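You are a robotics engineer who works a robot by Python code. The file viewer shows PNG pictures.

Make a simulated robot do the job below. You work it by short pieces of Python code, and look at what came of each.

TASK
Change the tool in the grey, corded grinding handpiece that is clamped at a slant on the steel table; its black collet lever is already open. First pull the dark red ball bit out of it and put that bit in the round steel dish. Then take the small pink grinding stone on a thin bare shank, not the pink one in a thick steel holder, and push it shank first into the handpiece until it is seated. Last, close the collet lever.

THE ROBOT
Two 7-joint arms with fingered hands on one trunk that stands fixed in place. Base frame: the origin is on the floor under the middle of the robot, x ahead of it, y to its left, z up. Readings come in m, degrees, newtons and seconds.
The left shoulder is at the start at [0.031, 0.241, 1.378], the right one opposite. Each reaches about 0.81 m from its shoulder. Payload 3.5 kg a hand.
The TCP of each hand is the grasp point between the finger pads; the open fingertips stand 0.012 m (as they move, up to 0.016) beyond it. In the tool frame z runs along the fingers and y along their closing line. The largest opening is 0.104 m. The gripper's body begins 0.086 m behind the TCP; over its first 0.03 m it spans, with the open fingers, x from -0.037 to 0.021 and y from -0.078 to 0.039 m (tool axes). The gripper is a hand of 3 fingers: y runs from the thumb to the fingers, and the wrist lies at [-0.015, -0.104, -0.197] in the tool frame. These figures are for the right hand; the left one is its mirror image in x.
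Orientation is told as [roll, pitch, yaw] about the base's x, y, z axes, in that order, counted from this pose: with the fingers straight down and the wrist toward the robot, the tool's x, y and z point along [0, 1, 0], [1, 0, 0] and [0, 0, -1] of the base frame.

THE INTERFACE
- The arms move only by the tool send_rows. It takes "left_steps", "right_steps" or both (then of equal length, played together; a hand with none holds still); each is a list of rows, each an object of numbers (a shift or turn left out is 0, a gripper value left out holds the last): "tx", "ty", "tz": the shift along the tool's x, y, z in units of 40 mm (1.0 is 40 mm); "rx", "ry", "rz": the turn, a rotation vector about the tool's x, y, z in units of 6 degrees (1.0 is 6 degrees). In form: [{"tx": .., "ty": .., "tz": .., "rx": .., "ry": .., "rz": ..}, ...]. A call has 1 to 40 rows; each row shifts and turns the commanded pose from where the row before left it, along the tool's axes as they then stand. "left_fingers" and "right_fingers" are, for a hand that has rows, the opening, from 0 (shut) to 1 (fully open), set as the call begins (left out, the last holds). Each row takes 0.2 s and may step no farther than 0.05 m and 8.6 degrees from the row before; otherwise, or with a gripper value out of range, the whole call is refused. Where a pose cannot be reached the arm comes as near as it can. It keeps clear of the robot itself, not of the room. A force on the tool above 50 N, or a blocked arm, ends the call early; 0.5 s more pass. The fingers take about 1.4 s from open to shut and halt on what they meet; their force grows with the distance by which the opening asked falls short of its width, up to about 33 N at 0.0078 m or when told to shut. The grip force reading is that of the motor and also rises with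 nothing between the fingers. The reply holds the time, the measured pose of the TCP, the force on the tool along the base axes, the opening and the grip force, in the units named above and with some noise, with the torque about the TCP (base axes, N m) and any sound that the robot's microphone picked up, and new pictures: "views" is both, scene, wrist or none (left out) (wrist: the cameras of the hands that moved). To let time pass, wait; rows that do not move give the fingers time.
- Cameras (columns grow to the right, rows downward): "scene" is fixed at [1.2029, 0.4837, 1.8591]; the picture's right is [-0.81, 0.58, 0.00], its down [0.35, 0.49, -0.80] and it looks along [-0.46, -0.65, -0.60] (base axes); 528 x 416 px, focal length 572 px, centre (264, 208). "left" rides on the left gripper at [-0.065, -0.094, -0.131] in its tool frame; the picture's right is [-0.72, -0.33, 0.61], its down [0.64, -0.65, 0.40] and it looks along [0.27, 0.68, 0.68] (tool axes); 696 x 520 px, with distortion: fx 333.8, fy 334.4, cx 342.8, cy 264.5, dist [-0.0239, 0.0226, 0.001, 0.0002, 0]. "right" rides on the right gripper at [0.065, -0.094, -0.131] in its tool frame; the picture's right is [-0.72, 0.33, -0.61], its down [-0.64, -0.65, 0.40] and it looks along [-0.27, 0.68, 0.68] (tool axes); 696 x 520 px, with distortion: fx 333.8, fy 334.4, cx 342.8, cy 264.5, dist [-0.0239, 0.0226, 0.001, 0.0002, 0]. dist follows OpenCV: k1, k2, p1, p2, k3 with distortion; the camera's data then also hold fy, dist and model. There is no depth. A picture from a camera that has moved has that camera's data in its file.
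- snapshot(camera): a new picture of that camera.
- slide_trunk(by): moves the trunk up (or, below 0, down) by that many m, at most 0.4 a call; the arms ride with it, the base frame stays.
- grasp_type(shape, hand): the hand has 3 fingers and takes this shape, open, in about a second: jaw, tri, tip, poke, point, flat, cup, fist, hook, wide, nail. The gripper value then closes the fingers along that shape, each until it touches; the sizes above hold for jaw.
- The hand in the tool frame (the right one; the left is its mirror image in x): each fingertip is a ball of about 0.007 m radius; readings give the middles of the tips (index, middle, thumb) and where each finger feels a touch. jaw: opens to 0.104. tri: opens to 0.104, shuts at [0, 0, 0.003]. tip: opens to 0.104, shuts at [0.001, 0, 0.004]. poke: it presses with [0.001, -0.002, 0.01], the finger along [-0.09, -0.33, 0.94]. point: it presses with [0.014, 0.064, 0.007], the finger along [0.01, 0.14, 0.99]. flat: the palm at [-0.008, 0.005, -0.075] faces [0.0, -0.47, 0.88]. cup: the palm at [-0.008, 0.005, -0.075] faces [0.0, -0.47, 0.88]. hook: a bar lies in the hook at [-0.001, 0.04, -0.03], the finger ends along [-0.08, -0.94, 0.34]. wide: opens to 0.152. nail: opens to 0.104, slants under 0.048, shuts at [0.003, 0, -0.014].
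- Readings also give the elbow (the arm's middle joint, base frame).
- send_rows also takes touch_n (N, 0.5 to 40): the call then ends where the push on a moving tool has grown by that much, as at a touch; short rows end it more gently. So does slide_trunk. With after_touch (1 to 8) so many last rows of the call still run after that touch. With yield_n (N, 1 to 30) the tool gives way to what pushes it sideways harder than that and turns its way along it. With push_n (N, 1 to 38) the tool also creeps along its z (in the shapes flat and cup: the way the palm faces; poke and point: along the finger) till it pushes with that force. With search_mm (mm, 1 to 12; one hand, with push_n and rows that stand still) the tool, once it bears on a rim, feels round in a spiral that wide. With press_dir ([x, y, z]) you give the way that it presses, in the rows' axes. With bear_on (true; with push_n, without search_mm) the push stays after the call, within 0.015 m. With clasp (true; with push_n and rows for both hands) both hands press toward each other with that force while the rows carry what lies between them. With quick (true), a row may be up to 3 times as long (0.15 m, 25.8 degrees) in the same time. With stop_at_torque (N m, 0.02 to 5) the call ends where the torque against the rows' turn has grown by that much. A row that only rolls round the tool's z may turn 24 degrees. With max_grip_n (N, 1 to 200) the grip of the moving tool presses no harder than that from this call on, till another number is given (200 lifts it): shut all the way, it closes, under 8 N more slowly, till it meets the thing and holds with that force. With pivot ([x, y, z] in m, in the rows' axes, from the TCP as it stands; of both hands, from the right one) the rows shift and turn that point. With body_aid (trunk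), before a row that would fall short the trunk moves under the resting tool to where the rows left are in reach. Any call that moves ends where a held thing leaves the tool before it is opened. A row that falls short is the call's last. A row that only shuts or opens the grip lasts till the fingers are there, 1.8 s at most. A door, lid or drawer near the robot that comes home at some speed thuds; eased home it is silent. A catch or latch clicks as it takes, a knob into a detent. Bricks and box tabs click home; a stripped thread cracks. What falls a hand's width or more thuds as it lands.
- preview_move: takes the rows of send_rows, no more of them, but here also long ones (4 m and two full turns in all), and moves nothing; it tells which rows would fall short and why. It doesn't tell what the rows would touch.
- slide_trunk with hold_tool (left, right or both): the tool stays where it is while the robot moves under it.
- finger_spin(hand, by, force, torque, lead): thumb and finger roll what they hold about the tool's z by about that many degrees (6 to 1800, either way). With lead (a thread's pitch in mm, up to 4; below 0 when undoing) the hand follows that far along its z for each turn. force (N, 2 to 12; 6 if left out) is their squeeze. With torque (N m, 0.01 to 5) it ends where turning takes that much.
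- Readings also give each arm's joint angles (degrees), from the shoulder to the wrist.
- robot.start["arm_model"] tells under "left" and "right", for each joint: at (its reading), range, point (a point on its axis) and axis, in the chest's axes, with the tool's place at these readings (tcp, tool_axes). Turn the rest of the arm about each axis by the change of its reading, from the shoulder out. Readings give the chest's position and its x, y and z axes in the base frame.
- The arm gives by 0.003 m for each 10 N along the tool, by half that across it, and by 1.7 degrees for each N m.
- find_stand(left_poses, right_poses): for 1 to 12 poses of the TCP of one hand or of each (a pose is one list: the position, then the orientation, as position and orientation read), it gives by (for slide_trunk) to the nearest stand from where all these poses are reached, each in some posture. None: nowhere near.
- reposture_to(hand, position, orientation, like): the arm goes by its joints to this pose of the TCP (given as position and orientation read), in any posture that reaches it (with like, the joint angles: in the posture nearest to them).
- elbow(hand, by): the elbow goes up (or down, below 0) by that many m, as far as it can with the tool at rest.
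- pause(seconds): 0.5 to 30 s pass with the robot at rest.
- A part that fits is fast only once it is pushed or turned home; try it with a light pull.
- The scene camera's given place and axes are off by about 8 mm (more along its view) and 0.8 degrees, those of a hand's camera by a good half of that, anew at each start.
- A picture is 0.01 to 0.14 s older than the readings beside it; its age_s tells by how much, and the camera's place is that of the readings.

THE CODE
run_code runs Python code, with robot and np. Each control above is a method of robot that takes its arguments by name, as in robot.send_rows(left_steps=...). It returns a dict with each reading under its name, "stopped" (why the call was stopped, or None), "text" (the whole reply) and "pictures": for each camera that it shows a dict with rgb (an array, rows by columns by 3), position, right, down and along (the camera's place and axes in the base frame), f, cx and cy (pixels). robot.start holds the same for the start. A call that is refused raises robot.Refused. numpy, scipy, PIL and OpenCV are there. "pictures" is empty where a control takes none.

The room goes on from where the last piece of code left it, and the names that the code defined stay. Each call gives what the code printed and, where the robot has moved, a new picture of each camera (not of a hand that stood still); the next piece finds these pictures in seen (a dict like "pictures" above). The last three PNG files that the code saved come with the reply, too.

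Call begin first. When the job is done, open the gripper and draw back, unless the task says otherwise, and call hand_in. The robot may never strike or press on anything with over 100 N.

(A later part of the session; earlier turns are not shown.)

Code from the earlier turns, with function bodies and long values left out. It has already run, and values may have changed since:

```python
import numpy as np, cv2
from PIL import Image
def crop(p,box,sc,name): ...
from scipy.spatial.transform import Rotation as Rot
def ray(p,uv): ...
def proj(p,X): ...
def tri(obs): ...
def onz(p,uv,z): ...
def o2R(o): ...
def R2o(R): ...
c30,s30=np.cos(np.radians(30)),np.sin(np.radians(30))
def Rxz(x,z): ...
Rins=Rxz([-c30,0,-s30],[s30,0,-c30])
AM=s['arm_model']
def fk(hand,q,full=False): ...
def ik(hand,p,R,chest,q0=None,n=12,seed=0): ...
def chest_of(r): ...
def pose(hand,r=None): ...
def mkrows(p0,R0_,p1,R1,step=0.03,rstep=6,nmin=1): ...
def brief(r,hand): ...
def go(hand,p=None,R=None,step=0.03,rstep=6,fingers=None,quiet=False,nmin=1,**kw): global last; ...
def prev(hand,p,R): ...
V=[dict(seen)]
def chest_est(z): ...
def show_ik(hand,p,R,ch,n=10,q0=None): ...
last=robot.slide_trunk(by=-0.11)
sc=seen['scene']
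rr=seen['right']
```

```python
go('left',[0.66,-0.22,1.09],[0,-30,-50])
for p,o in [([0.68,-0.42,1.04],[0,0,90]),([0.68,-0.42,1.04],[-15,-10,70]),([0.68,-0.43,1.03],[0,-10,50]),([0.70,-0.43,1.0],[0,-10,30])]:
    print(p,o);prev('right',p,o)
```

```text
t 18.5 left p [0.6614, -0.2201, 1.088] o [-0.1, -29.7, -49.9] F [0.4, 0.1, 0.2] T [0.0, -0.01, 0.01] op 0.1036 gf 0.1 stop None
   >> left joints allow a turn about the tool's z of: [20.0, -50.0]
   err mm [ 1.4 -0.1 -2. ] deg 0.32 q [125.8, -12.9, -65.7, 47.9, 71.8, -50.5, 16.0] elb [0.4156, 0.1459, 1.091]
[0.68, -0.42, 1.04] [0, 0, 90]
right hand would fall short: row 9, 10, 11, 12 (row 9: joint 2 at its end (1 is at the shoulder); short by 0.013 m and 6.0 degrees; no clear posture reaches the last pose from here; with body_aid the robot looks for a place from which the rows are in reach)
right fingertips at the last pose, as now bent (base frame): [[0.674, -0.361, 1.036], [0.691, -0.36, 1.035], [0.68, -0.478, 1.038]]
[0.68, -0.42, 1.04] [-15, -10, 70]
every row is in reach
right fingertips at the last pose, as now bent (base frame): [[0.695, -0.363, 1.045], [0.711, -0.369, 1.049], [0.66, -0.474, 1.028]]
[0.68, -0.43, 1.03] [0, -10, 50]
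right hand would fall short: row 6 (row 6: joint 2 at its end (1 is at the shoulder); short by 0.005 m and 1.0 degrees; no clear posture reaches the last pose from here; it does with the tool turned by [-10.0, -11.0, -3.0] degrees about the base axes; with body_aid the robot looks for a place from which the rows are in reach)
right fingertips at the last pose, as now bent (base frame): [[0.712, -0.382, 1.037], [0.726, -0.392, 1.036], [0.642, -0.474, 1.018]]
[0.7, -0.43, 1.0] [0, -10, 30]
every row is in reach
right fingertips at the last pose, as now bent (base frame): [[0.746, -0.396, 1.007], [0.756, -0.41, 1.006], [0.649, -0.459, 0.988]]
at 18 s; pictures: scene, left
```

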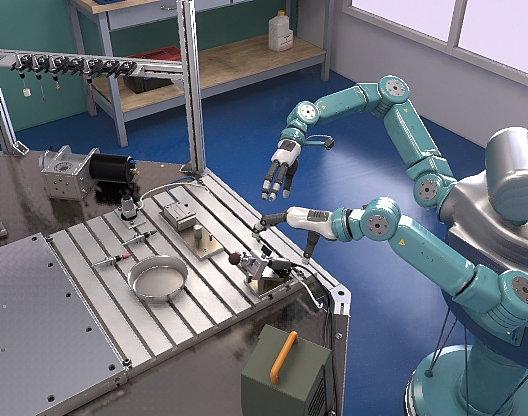

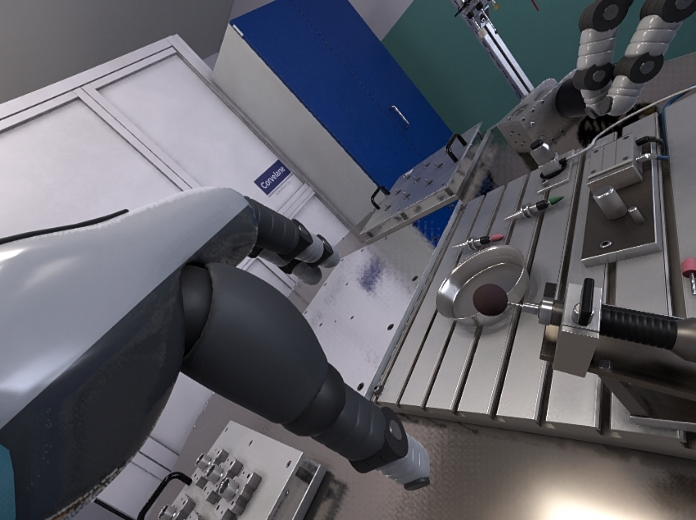

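```python
V.append(dict(seen))
crop(seen['left'],(450,240,696,400),4.5,'a.png')
go('right',[0.70,-0.45,1.02],[0,-10,30])
p=robot.snapshot(camera='right')['pictures']['right']
uv=proj(p,[0.66,-0.35,0.95])[0];print(uv)
crop(p,(int(uv[0]-110),int(uv[1]-90),int(uv[0]+110),int(uv[1]+90)),4.5,'b.png')
```

```text
t 21.0 right p [0.7008, -0.4504, 1.0189] o [-0.2, -9.8, 30.0] F [0.6, -0.1, 0.5] T [0.0, 0.03, -0.02] op 0.1035 gf 0.0 stop None
   >> right joints allow a turn about the tool's z of: [30.0, 0.0]
   err mm [ 0.8 -0.4 -1.1] deg 0.28 q [-27.0, 143.1, 15.5, 35.8, 1.7, 67.1, 122.5] elb [0.3404, -0.4136, 1.146]
[129.6646 248.7288]
at 21 s; pictures: scene, right, a.png, b.png
```

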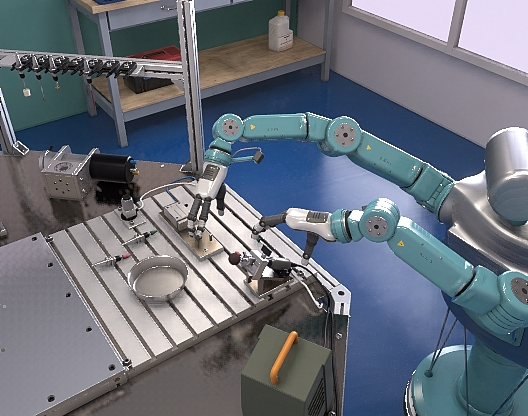

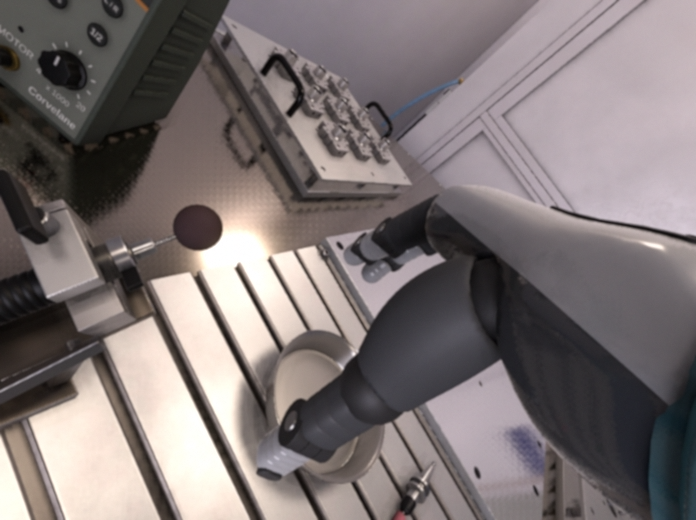

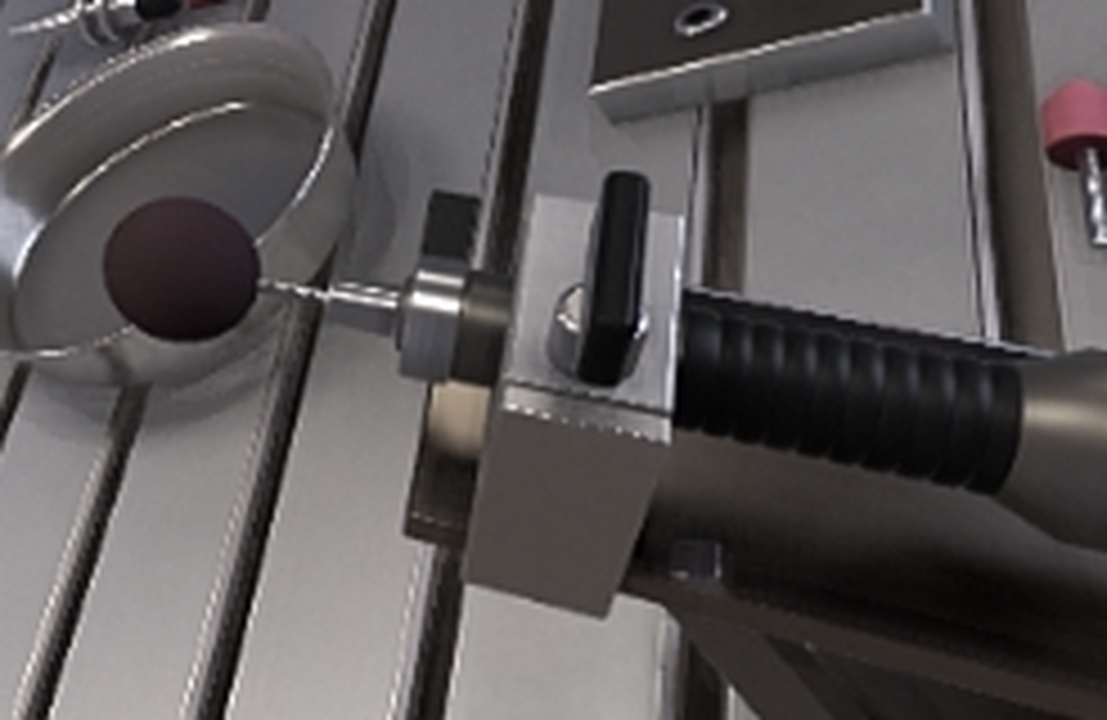

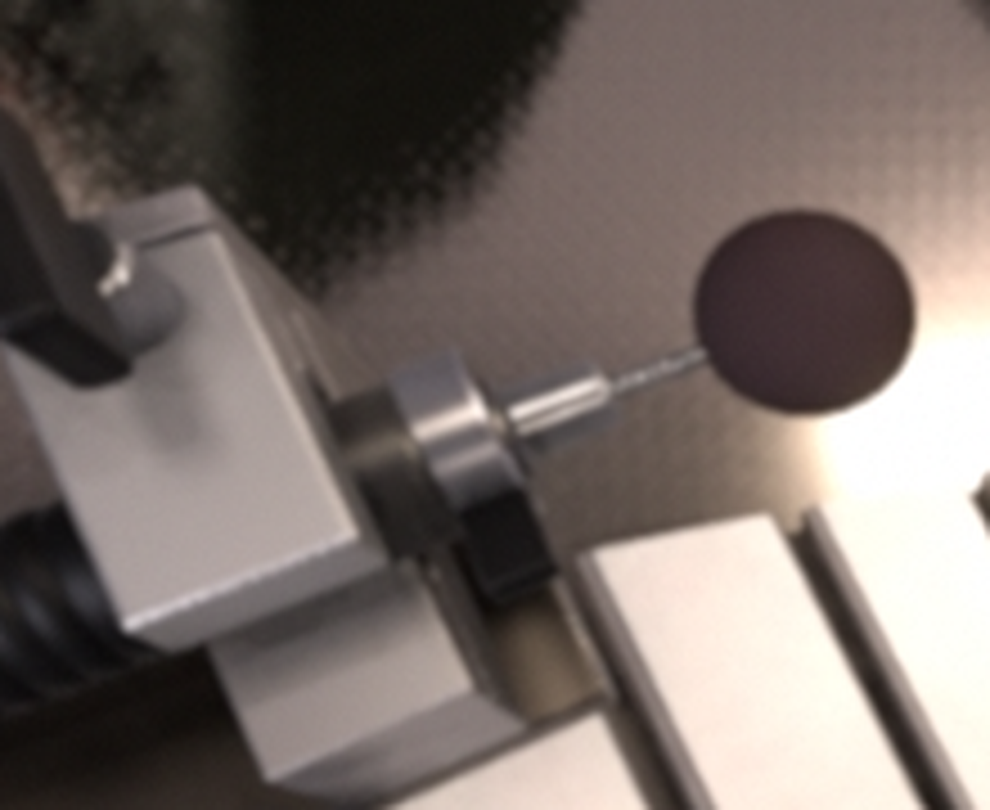

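```python
V.append({'right':p,'scene':seen['scene']})
from scipy.optimize import minimize
import time
def fkj(hand,q):
    m=AM[hand];R=np.eye(3);t=np.zeros(3);ax=[];pt=[]
    for i in range(7):
        a=m['_a'][i];p=m['_p'][i];th=np.radians(q[i]-m['at'][i])
        ax.append(R@a);pt.append(R@p+t)
        K=m['_K'][i];Ri=np.eye(3)+np.sin(th)*K+(1-np.cos(th))*K@K
        t=t+R@(p-Ri@p);R=R@Ri
    pp=R@m['_t']+t;RR=R@m['_R'];ax=np.array(ax);pt=np.array(pt)
    J=np.vstack([np.cross(ax,pp-pt).T,ax.T])
    return pp,RR,J,pt
for h in AM:
    m=AM[h];m['_a']=[np.array(a)/np.linalg.norm(a) for a in m['axis']];m['_p']=[np.array(p) for p in m['point']]
    m['_K']=[np.array([[0,-a[2],a[1]],[a[2],0,-a[0]],[-a[1],a[0],0]]) for a in m['_a']];m['_t']=np.array(m['tcp'])
    U,_,Vt=np.linalg.svd(np.array(m['tool_axes']).T);m['_R']=U@Vt
def ik2(hand,p,R,ch,q0,it=80):
    rg=np.array(AM[hand]['range']);pl=ch[1].T@(np.array(p)-ch[0]);Rl=ch[1].T@R;q=np.array(q0,float)
    W=np.array([1,1,1,.3,.3,.3])
    for k in range(it):
        a,B,J,pt=fkj(hand,q)
        e=np.r_[pl-a,cv2.Rodrigues(Rl@B.T)[0].ravel()]*W;J=J*W[:,None]
        Jp=J.T@np.linalg.inv(J@J.T+np.eye(6)*(1e-4+0.05*e@e))
        g=np.exp(-(q-rg[:,0])/15)-np.exp(-(rg[:,1]-q)/15)
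        dq=np.degrees(Jp@e)+((np.eye(7)-np.linalg.pinv(J)@J)@g*15 if k<it-10 else 0)
        dq*=min(1,15/np.abs(dq).max());q=np.clip(q+dq,rg[:,0],rg[:,1])
    return np.linalg.norm(e)*1000,q,float(np.min(np.minimum(q-rg[:,0],rg[:,1]-q))),ch[1]@pt[3]+ch[0]
seeds=[[118,50,-60,70,-100,70,110],[-20,130,15,60,0,50,120],[30,90,0,70,-60,50,140],[118,50,-60,70,80,-70,-60]]
def scan(p,R,ch,lab=''):
    print(lab,np.round(R2o(R)))
    for sd in seeds:
        e,q,mg,el=ik2('right',p,R,ch,sd)
        if e<2: print('     ',np.round(q),'marg',round(mg),'elb',np.round(el,2))
ch=chest_of(last);print(ch)
ax=np.array([c30,0,s30])
for phi in [-45,-30,-15,0,20]:
    R=Rot.from_rotvec(ax*np.radians(phi)).as_matrix()@Rins
    scan([0.73,-0.352,0.99],R,ch,'phi %d z %s'%(phi,np.round(R[:,2],2)))
for o in [(0,0,0),(0,-15,0),(0,-15,-30),(0,-25,-15)]:
    scan([0.805,-0.50,0.855],o2R(o),ch,'dish')
scan([0.59,-0.49,0.84],o2R([0,0,0]),ch,'pick')
```

```text
(array([ 0.1218, -0.0006,  1.0047]), array([[ 0.9401,  0.    ,  0.3408],
       [ 0.    ,  1.    , -0.0001],
       [-0.3408,  0.0001,  0.9401]]))
phi -45 z [ 0.35 -0.71 -0.61] [-39.  38.  63.]
      [ 131.   34.  -91.   60. -101.   85.  118.] marg 30 elb [ 0.39 -0.38  1.09]
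      [129.  34. -88.  60.  77. -86. -63.] marg 29 elb [ 0.39 -0.38  1.09]
phi -30 z [ 0.43 -0.5  -0.75] [-34.  26.  74.]
      [128.  38. -83.  57. -91.  82. 108.] marg 33 elb [ 0.38 -0.4   1.08]
      [-39. 143.  69.  57. -71.  71. 106.] marg 4 elb [ 0.37 -0.4   1.12]
      [-39. 143.  69.  57. -71.  71. 106.] marg 4 elb [ 0.37 -0.4   1.12]
      [127.  38. -81.  57.  87. -83. -72.] marg 32 elb [ 0.38 -0.4   1.08]
phi -15 z [ 0.48 -0.26 -0.84] [-31.  13.  82.]
      [126.  40. -78.  49. -78.  82.  96.] marg 33 elb [ 0.38 -0.41  1.07]
      [-40. 141.  66.  49. -50.  71.  90.] marg 6 elb [ 0.36 -0.41  1.12]
      [-40. 141.  66.  49. -51.  71.  90.] marg 6 elb [ 0.36 -0.41  1.12]
      [124.  40. -74.  49.  99. -84. -84.] marg 31 elb [ 0.38 -0.41  1.07]
phi 0 z [ 0.5   0.   -0.87] [-30.   0.  90.]
      [124.  37. -75.  31. -65.  88.  81.] marg 27 elb [ 0.39 -0.4   1.07]
      [-44. 144.  64.  31. -30.  80.  74.] marg 3 elb [ 0.38 -0.4   1.1 ]
      [122.  36. -66.  31. -72.  90.  81.] marg 25 elb [ 0.39 -0.4   1.06]
      [122.  36. -67.  32. 109. -89. -99.] marg 26 elb [ 0.39 -0.4   1.06]
phi 20 z [ 0.47  0.34 -0.81] [-32. -17. 100.]
dish [0. 0. 0.]
dish [  0. -15.   0.]
      [ 107.   36.  -56.   19. -100.   49.  154.] marg 17 elb [ 0.4 -0.4  1. ]
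      [-59. 146.  35.  19. -13.  38. 143.] marg 1 elb [ 0.4  -0.39  1.02]
      [-60. 146.  40.  19. -18.  38. 145.] marg 1 elb [ 0.4  -0.4   1.02]
      [106.  36. -55.  19.  78. -49. -26.] marg 17 elb [ 0.4 -0.4  1. ]
dish [ -0. -15. -30.]
      [103.  39. -63.  43.  41. -56.  37.] marg 41 elb [ 0.39 -0.41  0.98]
dish [  0. -25. -15.]
      [ 94.  49. -58.  56.  47. -41.  27.] marg 54 elb [ 0.35 -0.45  0.95]
pick [0. 0. 0.]
      [ -5. 140. -16.  94.  -8.  17. 145.] marg 7 elb [ 0.26 -0.44  1.19]
      [ -5. 140. -16.  94.  -8.  17. 145.] marg 7 elb [ 0.26 -0.44  1.19]
      [ 92.  81. -62.  94.  80. -64.  13.] marg 50 elb [ 0.21 -0.54  0.99]
at 21 s; pictures: none, as the robot has not moved
```

```python
VL=[V[0]['left']] if 'left' in V[0] else []
VL=[v['left'] for v in V if 'left' in v]; VR=[v['right'] for v in V if 'right' in v]
def snap(cam,store=True):
    p=robot.snapshot(camera=cam)['pictures'][cam]
    if store: (VL if cam=='left' else VR if cam=='right' else []).append(p)
    return p
for p_,o in [([0.62,-0.20,1.07],[0,-20,-65]),([0.56,-0.16,1.08],[0,-10,-85]),([0.54,-0.06,1.13],[0,-25,-50])]:
    prev('left',p_,o)
prev('right',[0.53,-0.47,1.14],[0,-20,20])
print(ik2('right',[0.53,-0.47,1.14],o2R([0,-20,20]),ch,[92,81,-62,94,80,-64,13]))
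```

```text
every row is in reach
left fingertips at the last pose, as now bent (base frame): [[0.639, -0.251, 1.087], [0.655, -0.245, 1.086], [0.598, -0.149, 1.048]]
every row is in reach
left fingertips at the last pose, as now bent (base frame): [[0.56, -0.216, 1.087], [0.577, -0.216, 1.086], [0.556, -0.101, 1.068]]
every row is in reach
left fingertips at the last pose, as now bent (base frame): [[0.57, -0.104, 1.152], [0.584, -0.094, 1.151], [0.507, -0.018, 1.103]]
every row is in reach
right fingertips at the last pose, as now bent (base frame): [[0.579, -0.445, 1.158], [0.586, -0.46, 1.157], [0.477, -0.488, 1.119]]
(np.float64(9.614813431917819e-14), array([130.9742,  73.9249, -51.2274,  79.8932,  96.8445, -92.9308,  -7.7088]), 22.069245431236837, array([ 0.2322, -0.5247,  1.0523]))
at 21 s; pictures: scene
```

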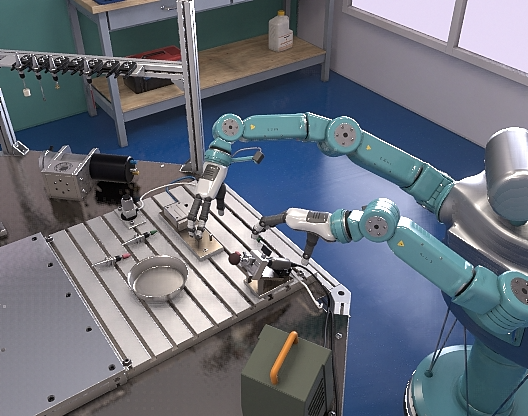

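```python
go('right',[0.62,-0.47,1.06],[0,-10,45]);snap('right')
go('right',[0.55,-0.48,1.14],[0,-25,20]);snap('right')
for p_,o in [([0.62,-0.20,1.07],[0,-20,-65]),([0.56,-0.16,1.08],[0,-10,-85]),([0.54,-0.06,1.13],[0,-25,-50])]:
    go('left',p_,o);snap('left')
try:
    last=robot.reposture_to(hand='right',position=[0.55,-0.48,1.14],orientation=[0,-25,20],like=[125,72,-55,80,92,-85,-8]);print(last['text'])
except robot.Refused as e: print('refused',e)
Image.fromarray(np.hstack([VL[-3]['rgb'],VL[-2]['rgb']])).save('a.png')
```

```text
t 22.9 right p [0.6191, -0.4682, 1.0615] o [-0.1, -10.0, 44.9] F [0.5, -0.1, 0.7] T [0.0, -0.01, -0.01] op 0.1035 gf 0.0 stop None
   >> right joints allow a turn about the tool's z of: [50.0, 0.0]
   err mm [-0.9  1.8  1.5] deg 0.15 q [-17.4, 137.0, 15.6, 36.8, -0.5, 84.4, 111.6] elb [0.3007, -0.4417, 1.1607]
t 24.4 right p [0.5489, -0.4822, 1.1375] o [0.3, -25.4, 20.0] F [0.6, 0.2, -0.4] T [0.01, -0.04, -0.01] op 0.1035 gf 0.0 stop None
   >> right joints allow a turn about the tool's z of: [30.0, -50.0]
   err mm [-1.1 -2.2 -2.5] deg 0.5 q [31.0, 131.6, -8.7, 78.7, -10.6, 51.7, 135.1] elb [0.1285, -0.4712, 1.1957]
t 25.4 left p [0.6209, -0.1999, 1.0692] o [0.7, -20.2, -64.9] F [1.0, 0.3, 0.1] T [-0.01, -0.01, -0.02] op 0.1036 gf 0.0 stop None
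   >> left joints allow a turn about the tool's z of: [20.0, -70.0]
   err mm [ 0.9  0.1 -0.8] deg 0.77 q [127.9, -9.5, -70.7, 47.9, 96.6, -56.9, -4.2] elb [0.4151, 0.1629, 1.1063]
t 26.7 left p [0.5587, -0.1614, 1.0803] o [-0.5, -10.0, -85.0] F [-0.1, -0.4, -0.7] T [-0.03, 0.02, -0.06] op 0.1036 gf 0.0 stop None
   >> left joints allow a turn about the tool's z of: [10.0, -100.0]
   err mm [-1.3 -1.4  0.3] deg 0.5 q [135.2, -7.8, -76.3, 43.8, 123.0, -72.6, -26.3] elb [0.4047, 0.1719, 1.1339]
t 28.6 left p [0.5408, -0.0593, 1.1306] o [0.0, -25.4, -50.1] F [-0.3, -1.1, -0.9] T [0.0, 0.0, 0.01] op 0.1036 gf 0.1 stop None
   >> left joints allow a turn about the tool's z of: [100.0, -130.0]
   err mm [0.8 0.7 0.6] deg 0.41 q [154.7, 25.2, -93.8, 97.4, 100.6, -44.2, 35.9] elb [0.3452, 0.3432, 1.1977]
t: 33.1
left_position: [0.5408, -0.0591, 1.1302]
left_orientation: [0.0, -25.3, -50.2]
left_wrist_force: [1.0, -0.5, -0.4]
left_ft_torque: [0.02, 0.0, -0.01]
left_opening: 0.1036
left_grip_force: 0.1
left_shape: jaw
left_fingertips: [[-0.0057, 0.0581, 0.0037], [0.011, 0.0587, 0.0041], [-0.0002, -0.059, 0.0016]]
left_joint angles: [153.9, 25.2, -92.9, 97.3, 100.1, -44.9, 35.8]
left_elbow: [0.3448, 0.3463, 1.1971]
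right_position: [0.55, -0.4798, 1.1395]
right_orientation: [-0.1, -24.9, 20.1]
right_wrist_force: [-0.3, 0.0, 0.1]
right_ft_torque: [0.0, 0.02, -0.02]
right_opening: 0.1034
right_grip_force: 0.0
right_shape: jaw
right_fingertips: [[0.0059, 0.0578, 0.0029], [-0.0119, 0.0585, 0.0044], [0.0003, -0.0592, 0.0022]]
right_joint angles: [31.0, 122.8, 3.3, 78.6, 150.9, -55.2, -33.0]
right_elbow: [0.1379, -0.4933, 1.1666]
trunk travel left (down, up): [-0.1, 0.654]
chest position: [0.1216, 0.0002, 1.0067]
chest axes: [[0.9407, 0.0, -0.3392], [0.0, 1.0, 0.0], [0.3392, 0.0, 0.9407]]
at 33 s; pictures: scene, right, left, a.png
```

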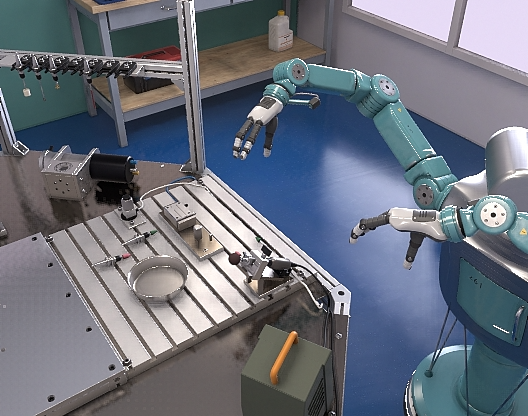

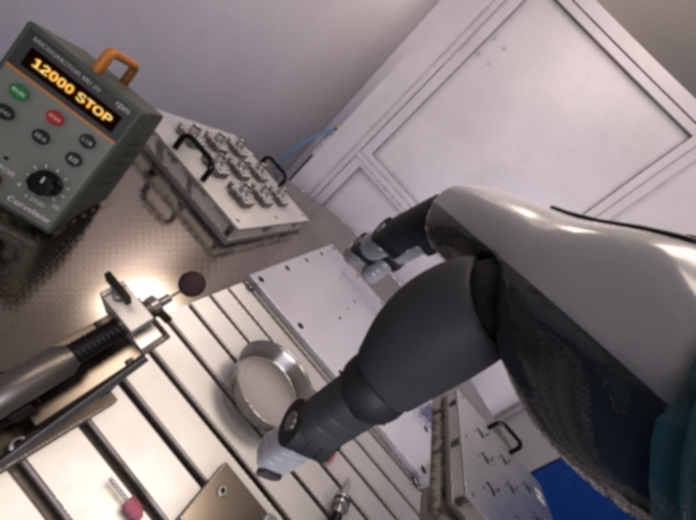

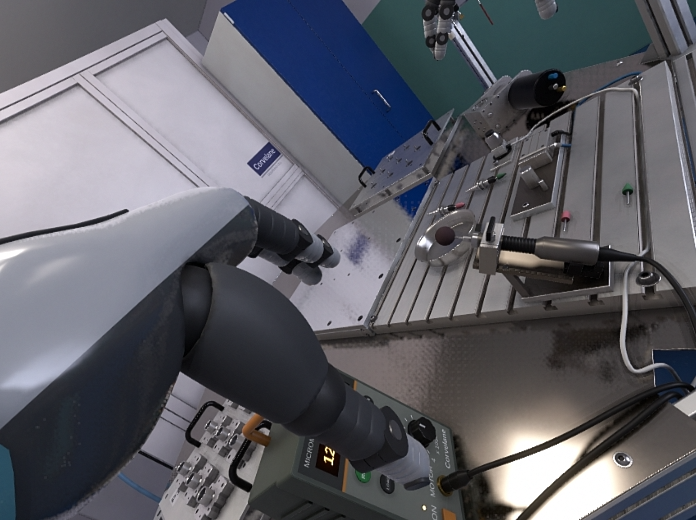

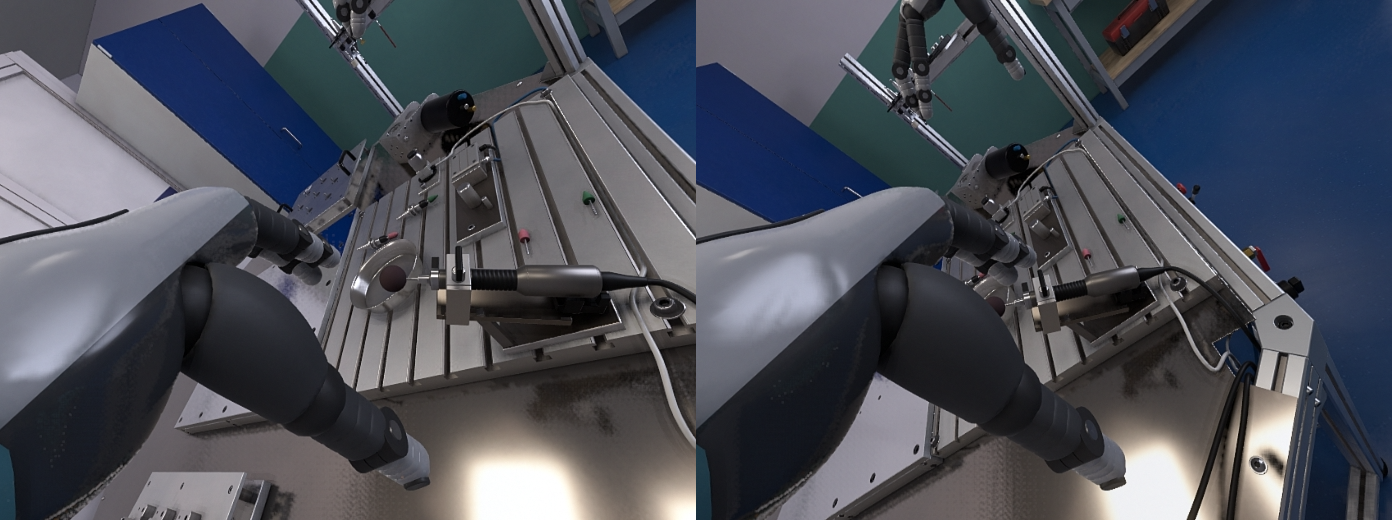

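```python
VR.append(seen['right'])
last=robot.elbow(hand='right',by=-0.11);print(last['text'])
Rg=Rot.from_rotvec(ax*np.radians(-30)).as_matrix()@Rins
prev('right',np.array([0.6946,-0.352,0.969])-Rg[:,2]*0.07,Rg)
```

```text
t: 35.7
left_position: [0.5406, -0.0591, 1.1304]
left_orientation: [0.0, -25.3, -50.2]
left_wrist_force: [-0.7, -0.8, -0.4]
left_ft_torque: [-0.04, 0.0, 0.01]
left_opening: 0.1036
left_grip_force: 0.1
left_shape: jaw
left_fingertips: [[-0.0057, 0.0581, 0.0037], [0.011, 0.0587, 0.0041], [-0.0002, -0.059, 0.0016]]
left_joint angles: [153.8, 25.2, -93.0, 97.4, 100.0, -44.8, 35.8]
left_elbow: [0.3462, 0.3427, 1.1965]
right_position: [0.5499, -0.4798, 1.1393]
right_orientation: [-0.2, -24.9, 20.1]
right_wrist_force: [-0.4, -1.0, 0.3]
right_ft_torque: [-0.01, 0.02, 0.04]
right_opening: 0.1034
right_grip_force: 0.0
right_shape: jaw
right_fingertips: [[0.0059, 0.0578, 0.0029], [-0.0119, 0.0585, 0.0044], [0.0003, -0.0592, 0.0022]]
right_joint angles: [-29.1, 102.2, 98.7, 78.7, 105.9, -79.5, -12.5]
right_elbow: [0.2077, -0.5274, 1.0619]
trunk travel left (down, up): [-0.1, 0.654]
chest position: [0.1215, 0.0001, 1.0069]
chest axes: [[0.941, 0.0, -0.3384], [0.0, 1.0, 0.0], [0.3384, 0.0, 0.941]]
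every row is in reach
right fingertips at the last pose, as now bent (base frame): [[0.675, -0.268, 0.993], [0.69, -0.268, 1.0], [0.65, -0.369, 1.047]]
at 36 s; pictures: scene
```

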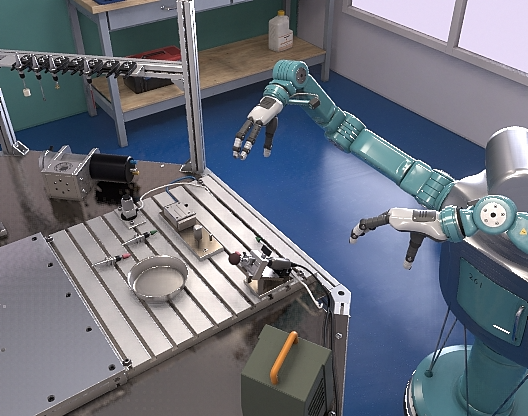

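```python
ch=chest_of(last)
tp,to=[0.62,-0.47,1.12],[0,-30,20]
e,q,mg,el=ik2('right',tp,o2R(to),ch,[110,60,-60,70,80,-70,0]);print(e,q,mg,el)
try:
    last=robot.reposture_to(hand='right',position=tp,orientation=to,like=[float(x) for x in q]);print(last['text'])
except robot.Refused as e: print('refused',e)
```

```text
3.554447978966673e-13 [116.1995  70.0314 -45.5782  74.5951  95.5057 -74.3411 -14.3481] 40.6589189662884 [ 0.2596 -0.5168  1.0337]
t: 40.8
left_position: [0.541, -0.0591, 1.1302]
left_orientation: [0.0, -25.3, -50.2]
left_wrist_force: [-0.1, 0.2, 0.1]
left_ft_torque: [-0.02, 0.01, 0.01]
left_opening: 0.1036
left_grip_force: 0.1
left_shape: jaw
left_fingertips: [[-0.0057, 0.0581, 0.0037], [0.011, 0.0587, 0.0041], [-0.0002, -0.059, 0.0016]]
left_joint angles: [154.0, 25.2, -92.8, 97.2, 100.3, -45.1, 35.7]
left_elbow: [0.3475, 0.3431, 1.197]
right_position: [0.6199, -0.4692, 1.1206]
right_orientation: [-0.3, -30.1, 19.9]
right_wrist_force: [0.3, -0.1, 0.5]
right_ft_torque: [0.02, -0.01, 0.02]
right_opening: 0.1034
right_grip_force: 0.1
right_shape: jaw
right_fingertips: [[0.0059, 0.0578, 0.0029], [-0.0119, 0.0585, 0.0044], [0.0003, -0.0592, 0.0022]]
right_joint angles: [-65.2, 110.7, 137.7, 74.8, 93.8, -75.7, -13.9]
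right_elbow: [0.2654, -0.5126, 1.0318]
trunk travel left (down, up): [-0.1, 0.654]
chest position: [0.1228, 0.0005, 1.0048]
chest axes: [[0.94, 0.0, -0.3412], [0.0, 1.0, 0.0], [0.3412, 0.0, 0.94]]
at 41 s; pictures: scene, right
```

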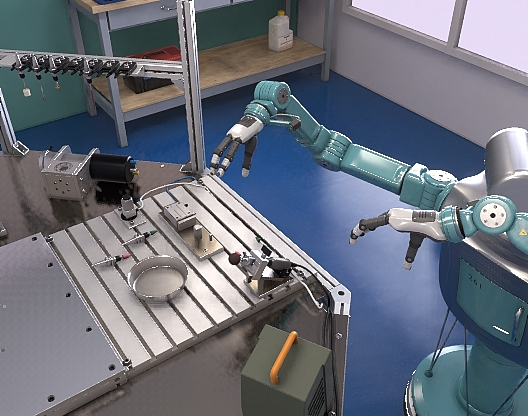

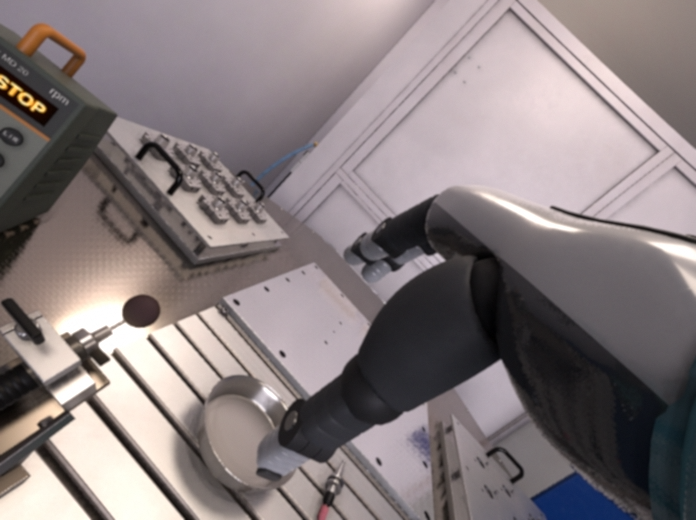

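```python
VR.append(seen['right'])
tp,to=[0.52,-0.50,1.11],[0,-25,20]
go('right',tp,to)
ch=chest_of(last)
q=np.array(last['right_joint angles'])
e,q2,mg,el=ik2('right',tp,o2R(to),ch,[100,80,-30,90,90,-80,0]);print(e,q2,mg,el)
try:
    last=robot.reposture_to(hand='right',position=tp,orientation=to,like=[float(x) for x in q2]);brief(last,'right');print(last['right_joint angles'],last['right_elbow'])
except robot.Refused as e: print('refused',e)
```

```text
t 43.6 right p [0.5222, -0.5009, 1.1117] o [0.3, -25.0, 20.4] F [1.0, 0.5, -0.6] T [-0.07, 0.05, 0.01] op 0.1034 gf 0.0 stop None
   >> right joints allow a turn about the tool's z of: [170.0, -60.0]
   err mm [ 2.2 -0.9  1.7] deg 0.59 q [-55.1, 95.4, 126.2, 83.5, 105.5, -81.9, -14.8] elb [0.1869, -0.5392, 1.0318]
4.050792900924367e-13 [106.392   83.5047 -32.6356  84.8502 102.3951 -84.0316 -13.3199] 30.96837300684392 [ 0.1916 -0.5385  1.0226]
t 48.9 right p [0.5204, -0.5001, 1.1109] o [0.2, -25.0, 20.1] F [-0.9, -0.8, -0.5] T [0.02, -0.01, 0.02] op 0.1034 gf 0.0 stop None
[-66.9, 96.5, 141.3, 84.1, 103.1, -84.4, -13.4] [0.1941, -0.5397, 1.0205]
at 49 s; pictures: scene, right
```

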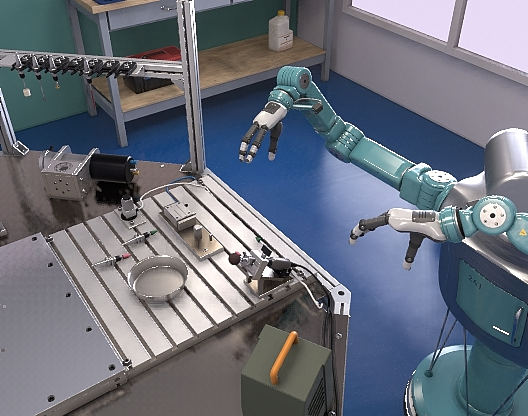

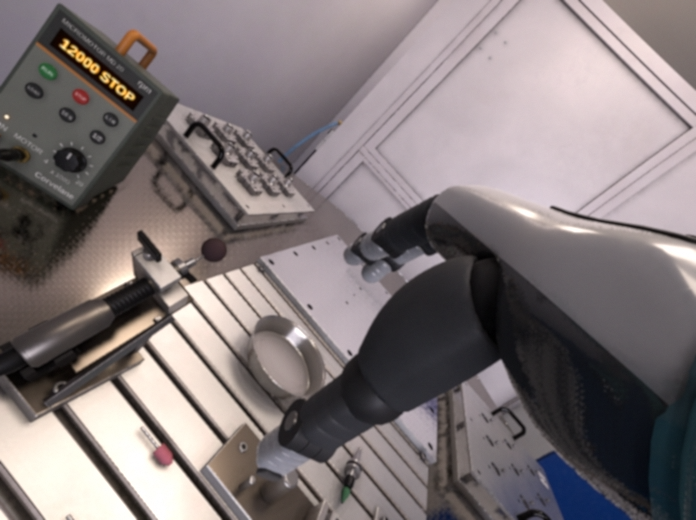

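```python
VR.append(seen['right'])
for x in [0.49,0.46,0.43,0.40]:
    go('right',[x,-0.50,1.10],to,step=0.01)
```

```text
t 50.2 right p [0.49, -0.4997, 1.0996] o [0.1, -25.1, 19.6] F [-0.7, 0.8, -1.1] T [0.0, 0.0, -0.04] op 0.1034 gf 0.1 stop None
   >> right joints allow a turn about the tool's z of: [80.0, -60.0]
   err mm [ 0.   0.3 -0.4] deg 0.38 q [-67.6, 88.1, 138.1, 90.7, 109.1, -80.4, -13.0] elb [0.1499, -0.5421, 1.017]
t 51.4 right p [0.4602, -0.4999, 1.0989] o [-0.5, -24.8, 20.2] F [0.1, -0.3, -0.2] T [0.01, 0.04, -0.01] op 0.1034 gf 0.0 stop None
   >> right joints allow a turn about the tool's z of: [80.0, -60.0]
   err mm [ 0.2  0.1 -1.1] deg 0.5 q [-61.2, 84.3, 134.7, 93.5, 111.6, -83.2, -12.8] elb [0.1308, -0.5429, 1.011]
t 52.6 right p [0.4304, -0.5007, 1.1011] o [-0.1, -25.1, 20.1] F [0.3, 0.0, -0.2] T [-0.02, 0.01, -0.01] op 0.1034 gf 0.1 stop None
   >> right joints allow a turn about the tool's z of: [70.0, -60.0]
   err mm [ 0.4 -0.7  1.1] deg 0.15 q [-60.4, 79.5, 134.5, 96.3, 115.2, -83.7, -13.1] elb [0.1056, -0.5435, 1.0107]
t 53.8 right p [0.3979, -0.499, 1.0992] o [0.3, -24.9, 19.9] F [0.8, -0.9, 0.6] T [0.0, 0.0, 0.03] op 0.1034 gf 0.1 stop None
   >> right joints allow a turn about the tool's z of: [70.0, -50.0]
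   err mm [-2.1  1.  -0.8] deg 0.29 q [-55.4, 76.6, 134.0, 98.2, 117.0, -87.7, -11.8] elb [0.0902, -0.5391, 0.9962]
at 54 s; pictures: scene, right
```

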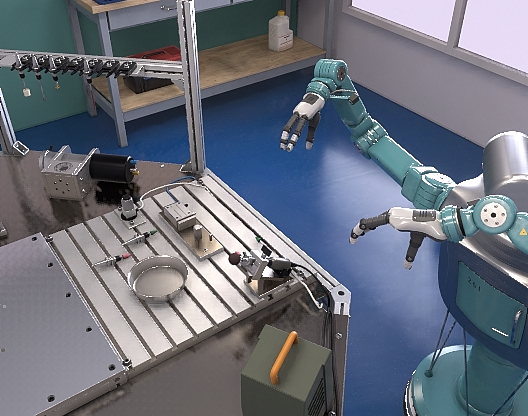

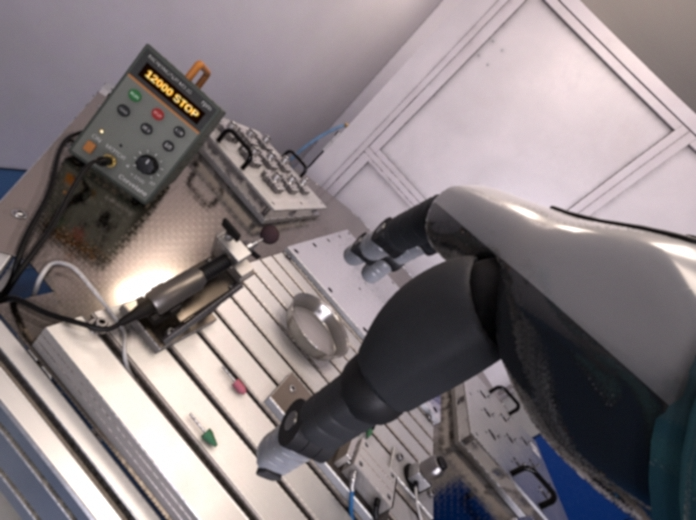

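```python
VR.append(seen['right'])
last=robot.elbow(hand='right',by=-0.06);print(last['right_joint angles'],last['right_elbow'])
for x in [0.44,0.48,0.53]:
    go('right',[x,-0.50,1.09],to,step=0.01)
    if last['right_joint angles'][1]>84: break
```

```text
[48.6, 76.9, 50.3, 98.8, 100.0, -108.4, -4.8] [0.1791, -0.5409, 0.9626]
t 58.0 right p [0.4385, -0.5005, 1.0928] o [-0.1, -25.0, 20.1] F [-1.1, -0.4, 0.8] T [-0.02, 0.0, 0.01] op 0.1034 gf 0.1 stop None
   >> right joints allow a turn about the tool's z of: [190.0, -80.0]
   err mm [-1.5 -0.5  2.8] deg 0.11 q [46.9, 78.5, 43.6, 96.6, 99.3, -100.1, -8.0] elb [0.1802, -0.5397, 0.9687]
t 59.4 right p [0.4797, -0.5001, 1.0894] o [-0.1, -25.0, 20.1] F [-0.5, 0.4, -0.7] T [0.02, 0.01, 0.05] op 0.1034 gf 0.1 stop None
   >> right joints allow a turn about the tool's z of: [180.0, -80.0]
   err mm [-0.3 -0.1 -0.6] deg 0.11 q [45.1, 83.6, 34.1, 92.5, 102.4, -88.9, -11.2] elb [0.1702, -0.5423, 0.9889]
t 61.0 right p [0.5307, -0.5008, 1.09] o [0.0, -24.8, 20.1] F [0.2, -0.4, 0.7] T [-0.02, 0.03, 0.02] op 0.1034 gf 0.0 stop None
   >> right joints allow a turn about the tool's z of: [170.0, -70.0]
   err mm [ 0.7 -0.8  0. ] deg 0.22 q [35.2, 97.2, 23.8, 85.2, 116.1, -70.4, -18.4] elb [0.1553, -0.5385, 1.0452]
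at 61 s; pictures: scene, right
```

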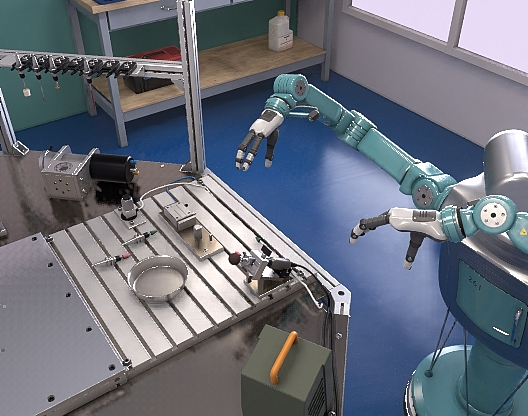

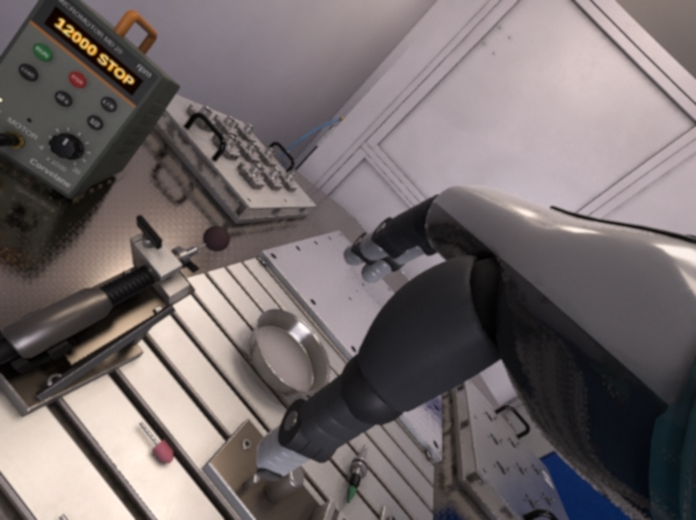

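```python
VR.append(seen['right'])
go('right',[0.485,-0.50,1.09],to,step=0.01)
last=robot.elbow(hand='right',by=-0.04);print(last['right_joint angles'],last['right_elbow'])
ch=chest_of(last)
tp,to2=[0.62,-0.45,1.09],[0,-25,25]
e,q2,mg,el=ik2('right',tp,o2R(to2),ch,[100,60,-30,90,90,-80,0]);print(e,q2,mg,el)
try:
    last=robot.reposture_to(hand='right',position=tp,orientation=to2,like=[float(x) for x in q2]);brief(last,'right');print(last['right_joint angles'],last['right_elbow'])
except robot.Refused as e: print('refused',e)
```

```text
t 62.4 right p [0.4854, -0.4996, 1.0909] o [-0.2, -25.3, 19.7] F [-0.6, -1.0, -0.4] T [0.0, 0.01, -0.02] op 0.1034 gf 0.0 stop None
   >> right joints allow a turn about the tool's z of: [180.0, -80.0]
   err mm [0.4 0.4 0.9] deg 0.52 q [46.5, 84.0, 31.9, 92.6, 102.2, -87.6, -10.9] elb [0.1752, -0.541, 0.9907]
[75.7, 71.4, 17.9, 92.2, 89.3, -102.6, -9.4] [0.2313, -0.5266, 0.9643]
3.764949453935611e-13 [114.6067  67.8547 -43.6492  74.4944  96.4431 -79.4692 -16.4443] 35.530797157802084 [ 0.2741 -0.512   1.0219]
t 66.0 right p [0.6201, -0.4502, 1.0906] o [0.1, -24.8, 25.0] F [-0.1, -0.6, 0.3] T [0.03, -0.03, 0.01] op 0.1034 gf 0.2 stop None
[114.0, 66.7, -40.5, 74.1, 94.7, -81.6, -16.1] [0.2812, -0.5108, 1.0206]
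at 66 s; pictures: scene, right
```

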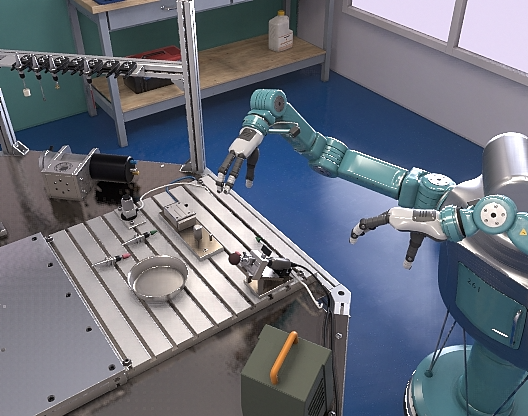

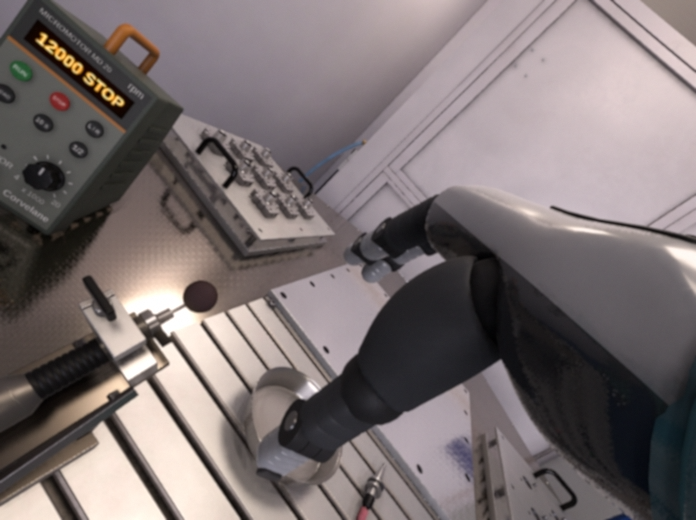

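```python
VR.append(seen['right'])
B0=np.array([0.6946,-0.352,0.969])
def Rphi(phi,tilt=0): return Rot.from_rotvec(ax*np.radians(phi)).as_matrix()@Rins@Rot.from_rotvec([0,np.radians(tilt),0]).as_matrix()
ims=[]
for p_,R in [([0.68,-0.39,1.05],o2R([-15,-5,60])),(B0+[0,0,0.06],Rphi(-5)),(B0+[0.01,0.02,0.06],Rphi(-30)),(B0+[0.02,0.05,0.06],Rphi(-50,-15))]:
    go('right',p_,R);robot.pause(seconds=0.5);p=snap('right')
    uv=proj(p,[0.67,-0.352,0.955])[0].astype(int)
    ims.append(np.array(Image.fromarray(p['rgb']).crop((uv[0]-90,uv[1]-70,uv[0]+90,uv[1]+70)).resize((720,560),Image.LANCZOS)))
Image.fromarray(np.vstack([np.hstack(ims[:2]),np.hstack(ims[2:])])).save('a.png')
```

```text
t 67.8 right p [0.6796, -0.3892, 1.0503] o [-15.0, -4.9, 60.1] F [0.5, 0.6, 0.5] T [-0.01, 0.01, -0.02] op 0.1034 gf 0.0 stop None
   >> right joints allow a turn about the tool's z of: [180.0, -10.0]
   err mm [-0.4  0.8  0.3] deg 0.14 q [123.1, 42.8, -49.7, 45.8, 89.6, -96.4, -56.7] elb [0.3696, -0.4297, 1.0644]
t 69.8 right p [0.6953, -0.3522, 1.0293] o [-30.5, 4.3, 87.4] F [-0.8, 0.6, -0.1] T [0.01, 0.02, -0.01] op 0.1034 gf 0.0 stop None
   >> right joints allow a turn about the tool's z of: [240.0, -20.0]
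   err mm [ 0.7 -0.2  0.3] deg 0.41 q [118.1, 40.9, -47.8, 51.4, 92.0, -96.9, -83.7] elb [0.3793, -0.424, 1.047]
t 71.8 right p [0.7044, -0.331, 1.0282] o [-33.7, 25.6, 73.7] F [0.7, -0.2, 0.0] T [0.01, 0.0, 0.0] op 0.1034 gf 0.1 stop None
   >> right joints allow a turn about the tool's z of: [130.0, -30.0]
   err mm [-0.2  1.  -0.8] deg 0.2 q [122.0, 36.1, -60.3, 62.9, 74.8, -96.9, -67.8] elb [0.3906, -0.3982, 1.0662]
t 74.3 right p [0.715, -0.3038, 1.0282] o [-56.5, 41.6, 59.8] F [-0.3, -0.2, -0.2] T [-0.01, 0.01, 0.0] op 0.1034 gf 0.0 stop None
   >> right joints allow a turn about the tool's z of: [230.0, -80.0]
   err mm [ 0.4 -1.8 -0.8] deg 0.44 q [121.0, 34.6, -69.8, 80.8, 56.5, -95.2, -59.9] elb [0.4004, -0.3898, 1.0593]
at 75 s; pictures: scene, right, a.png
```

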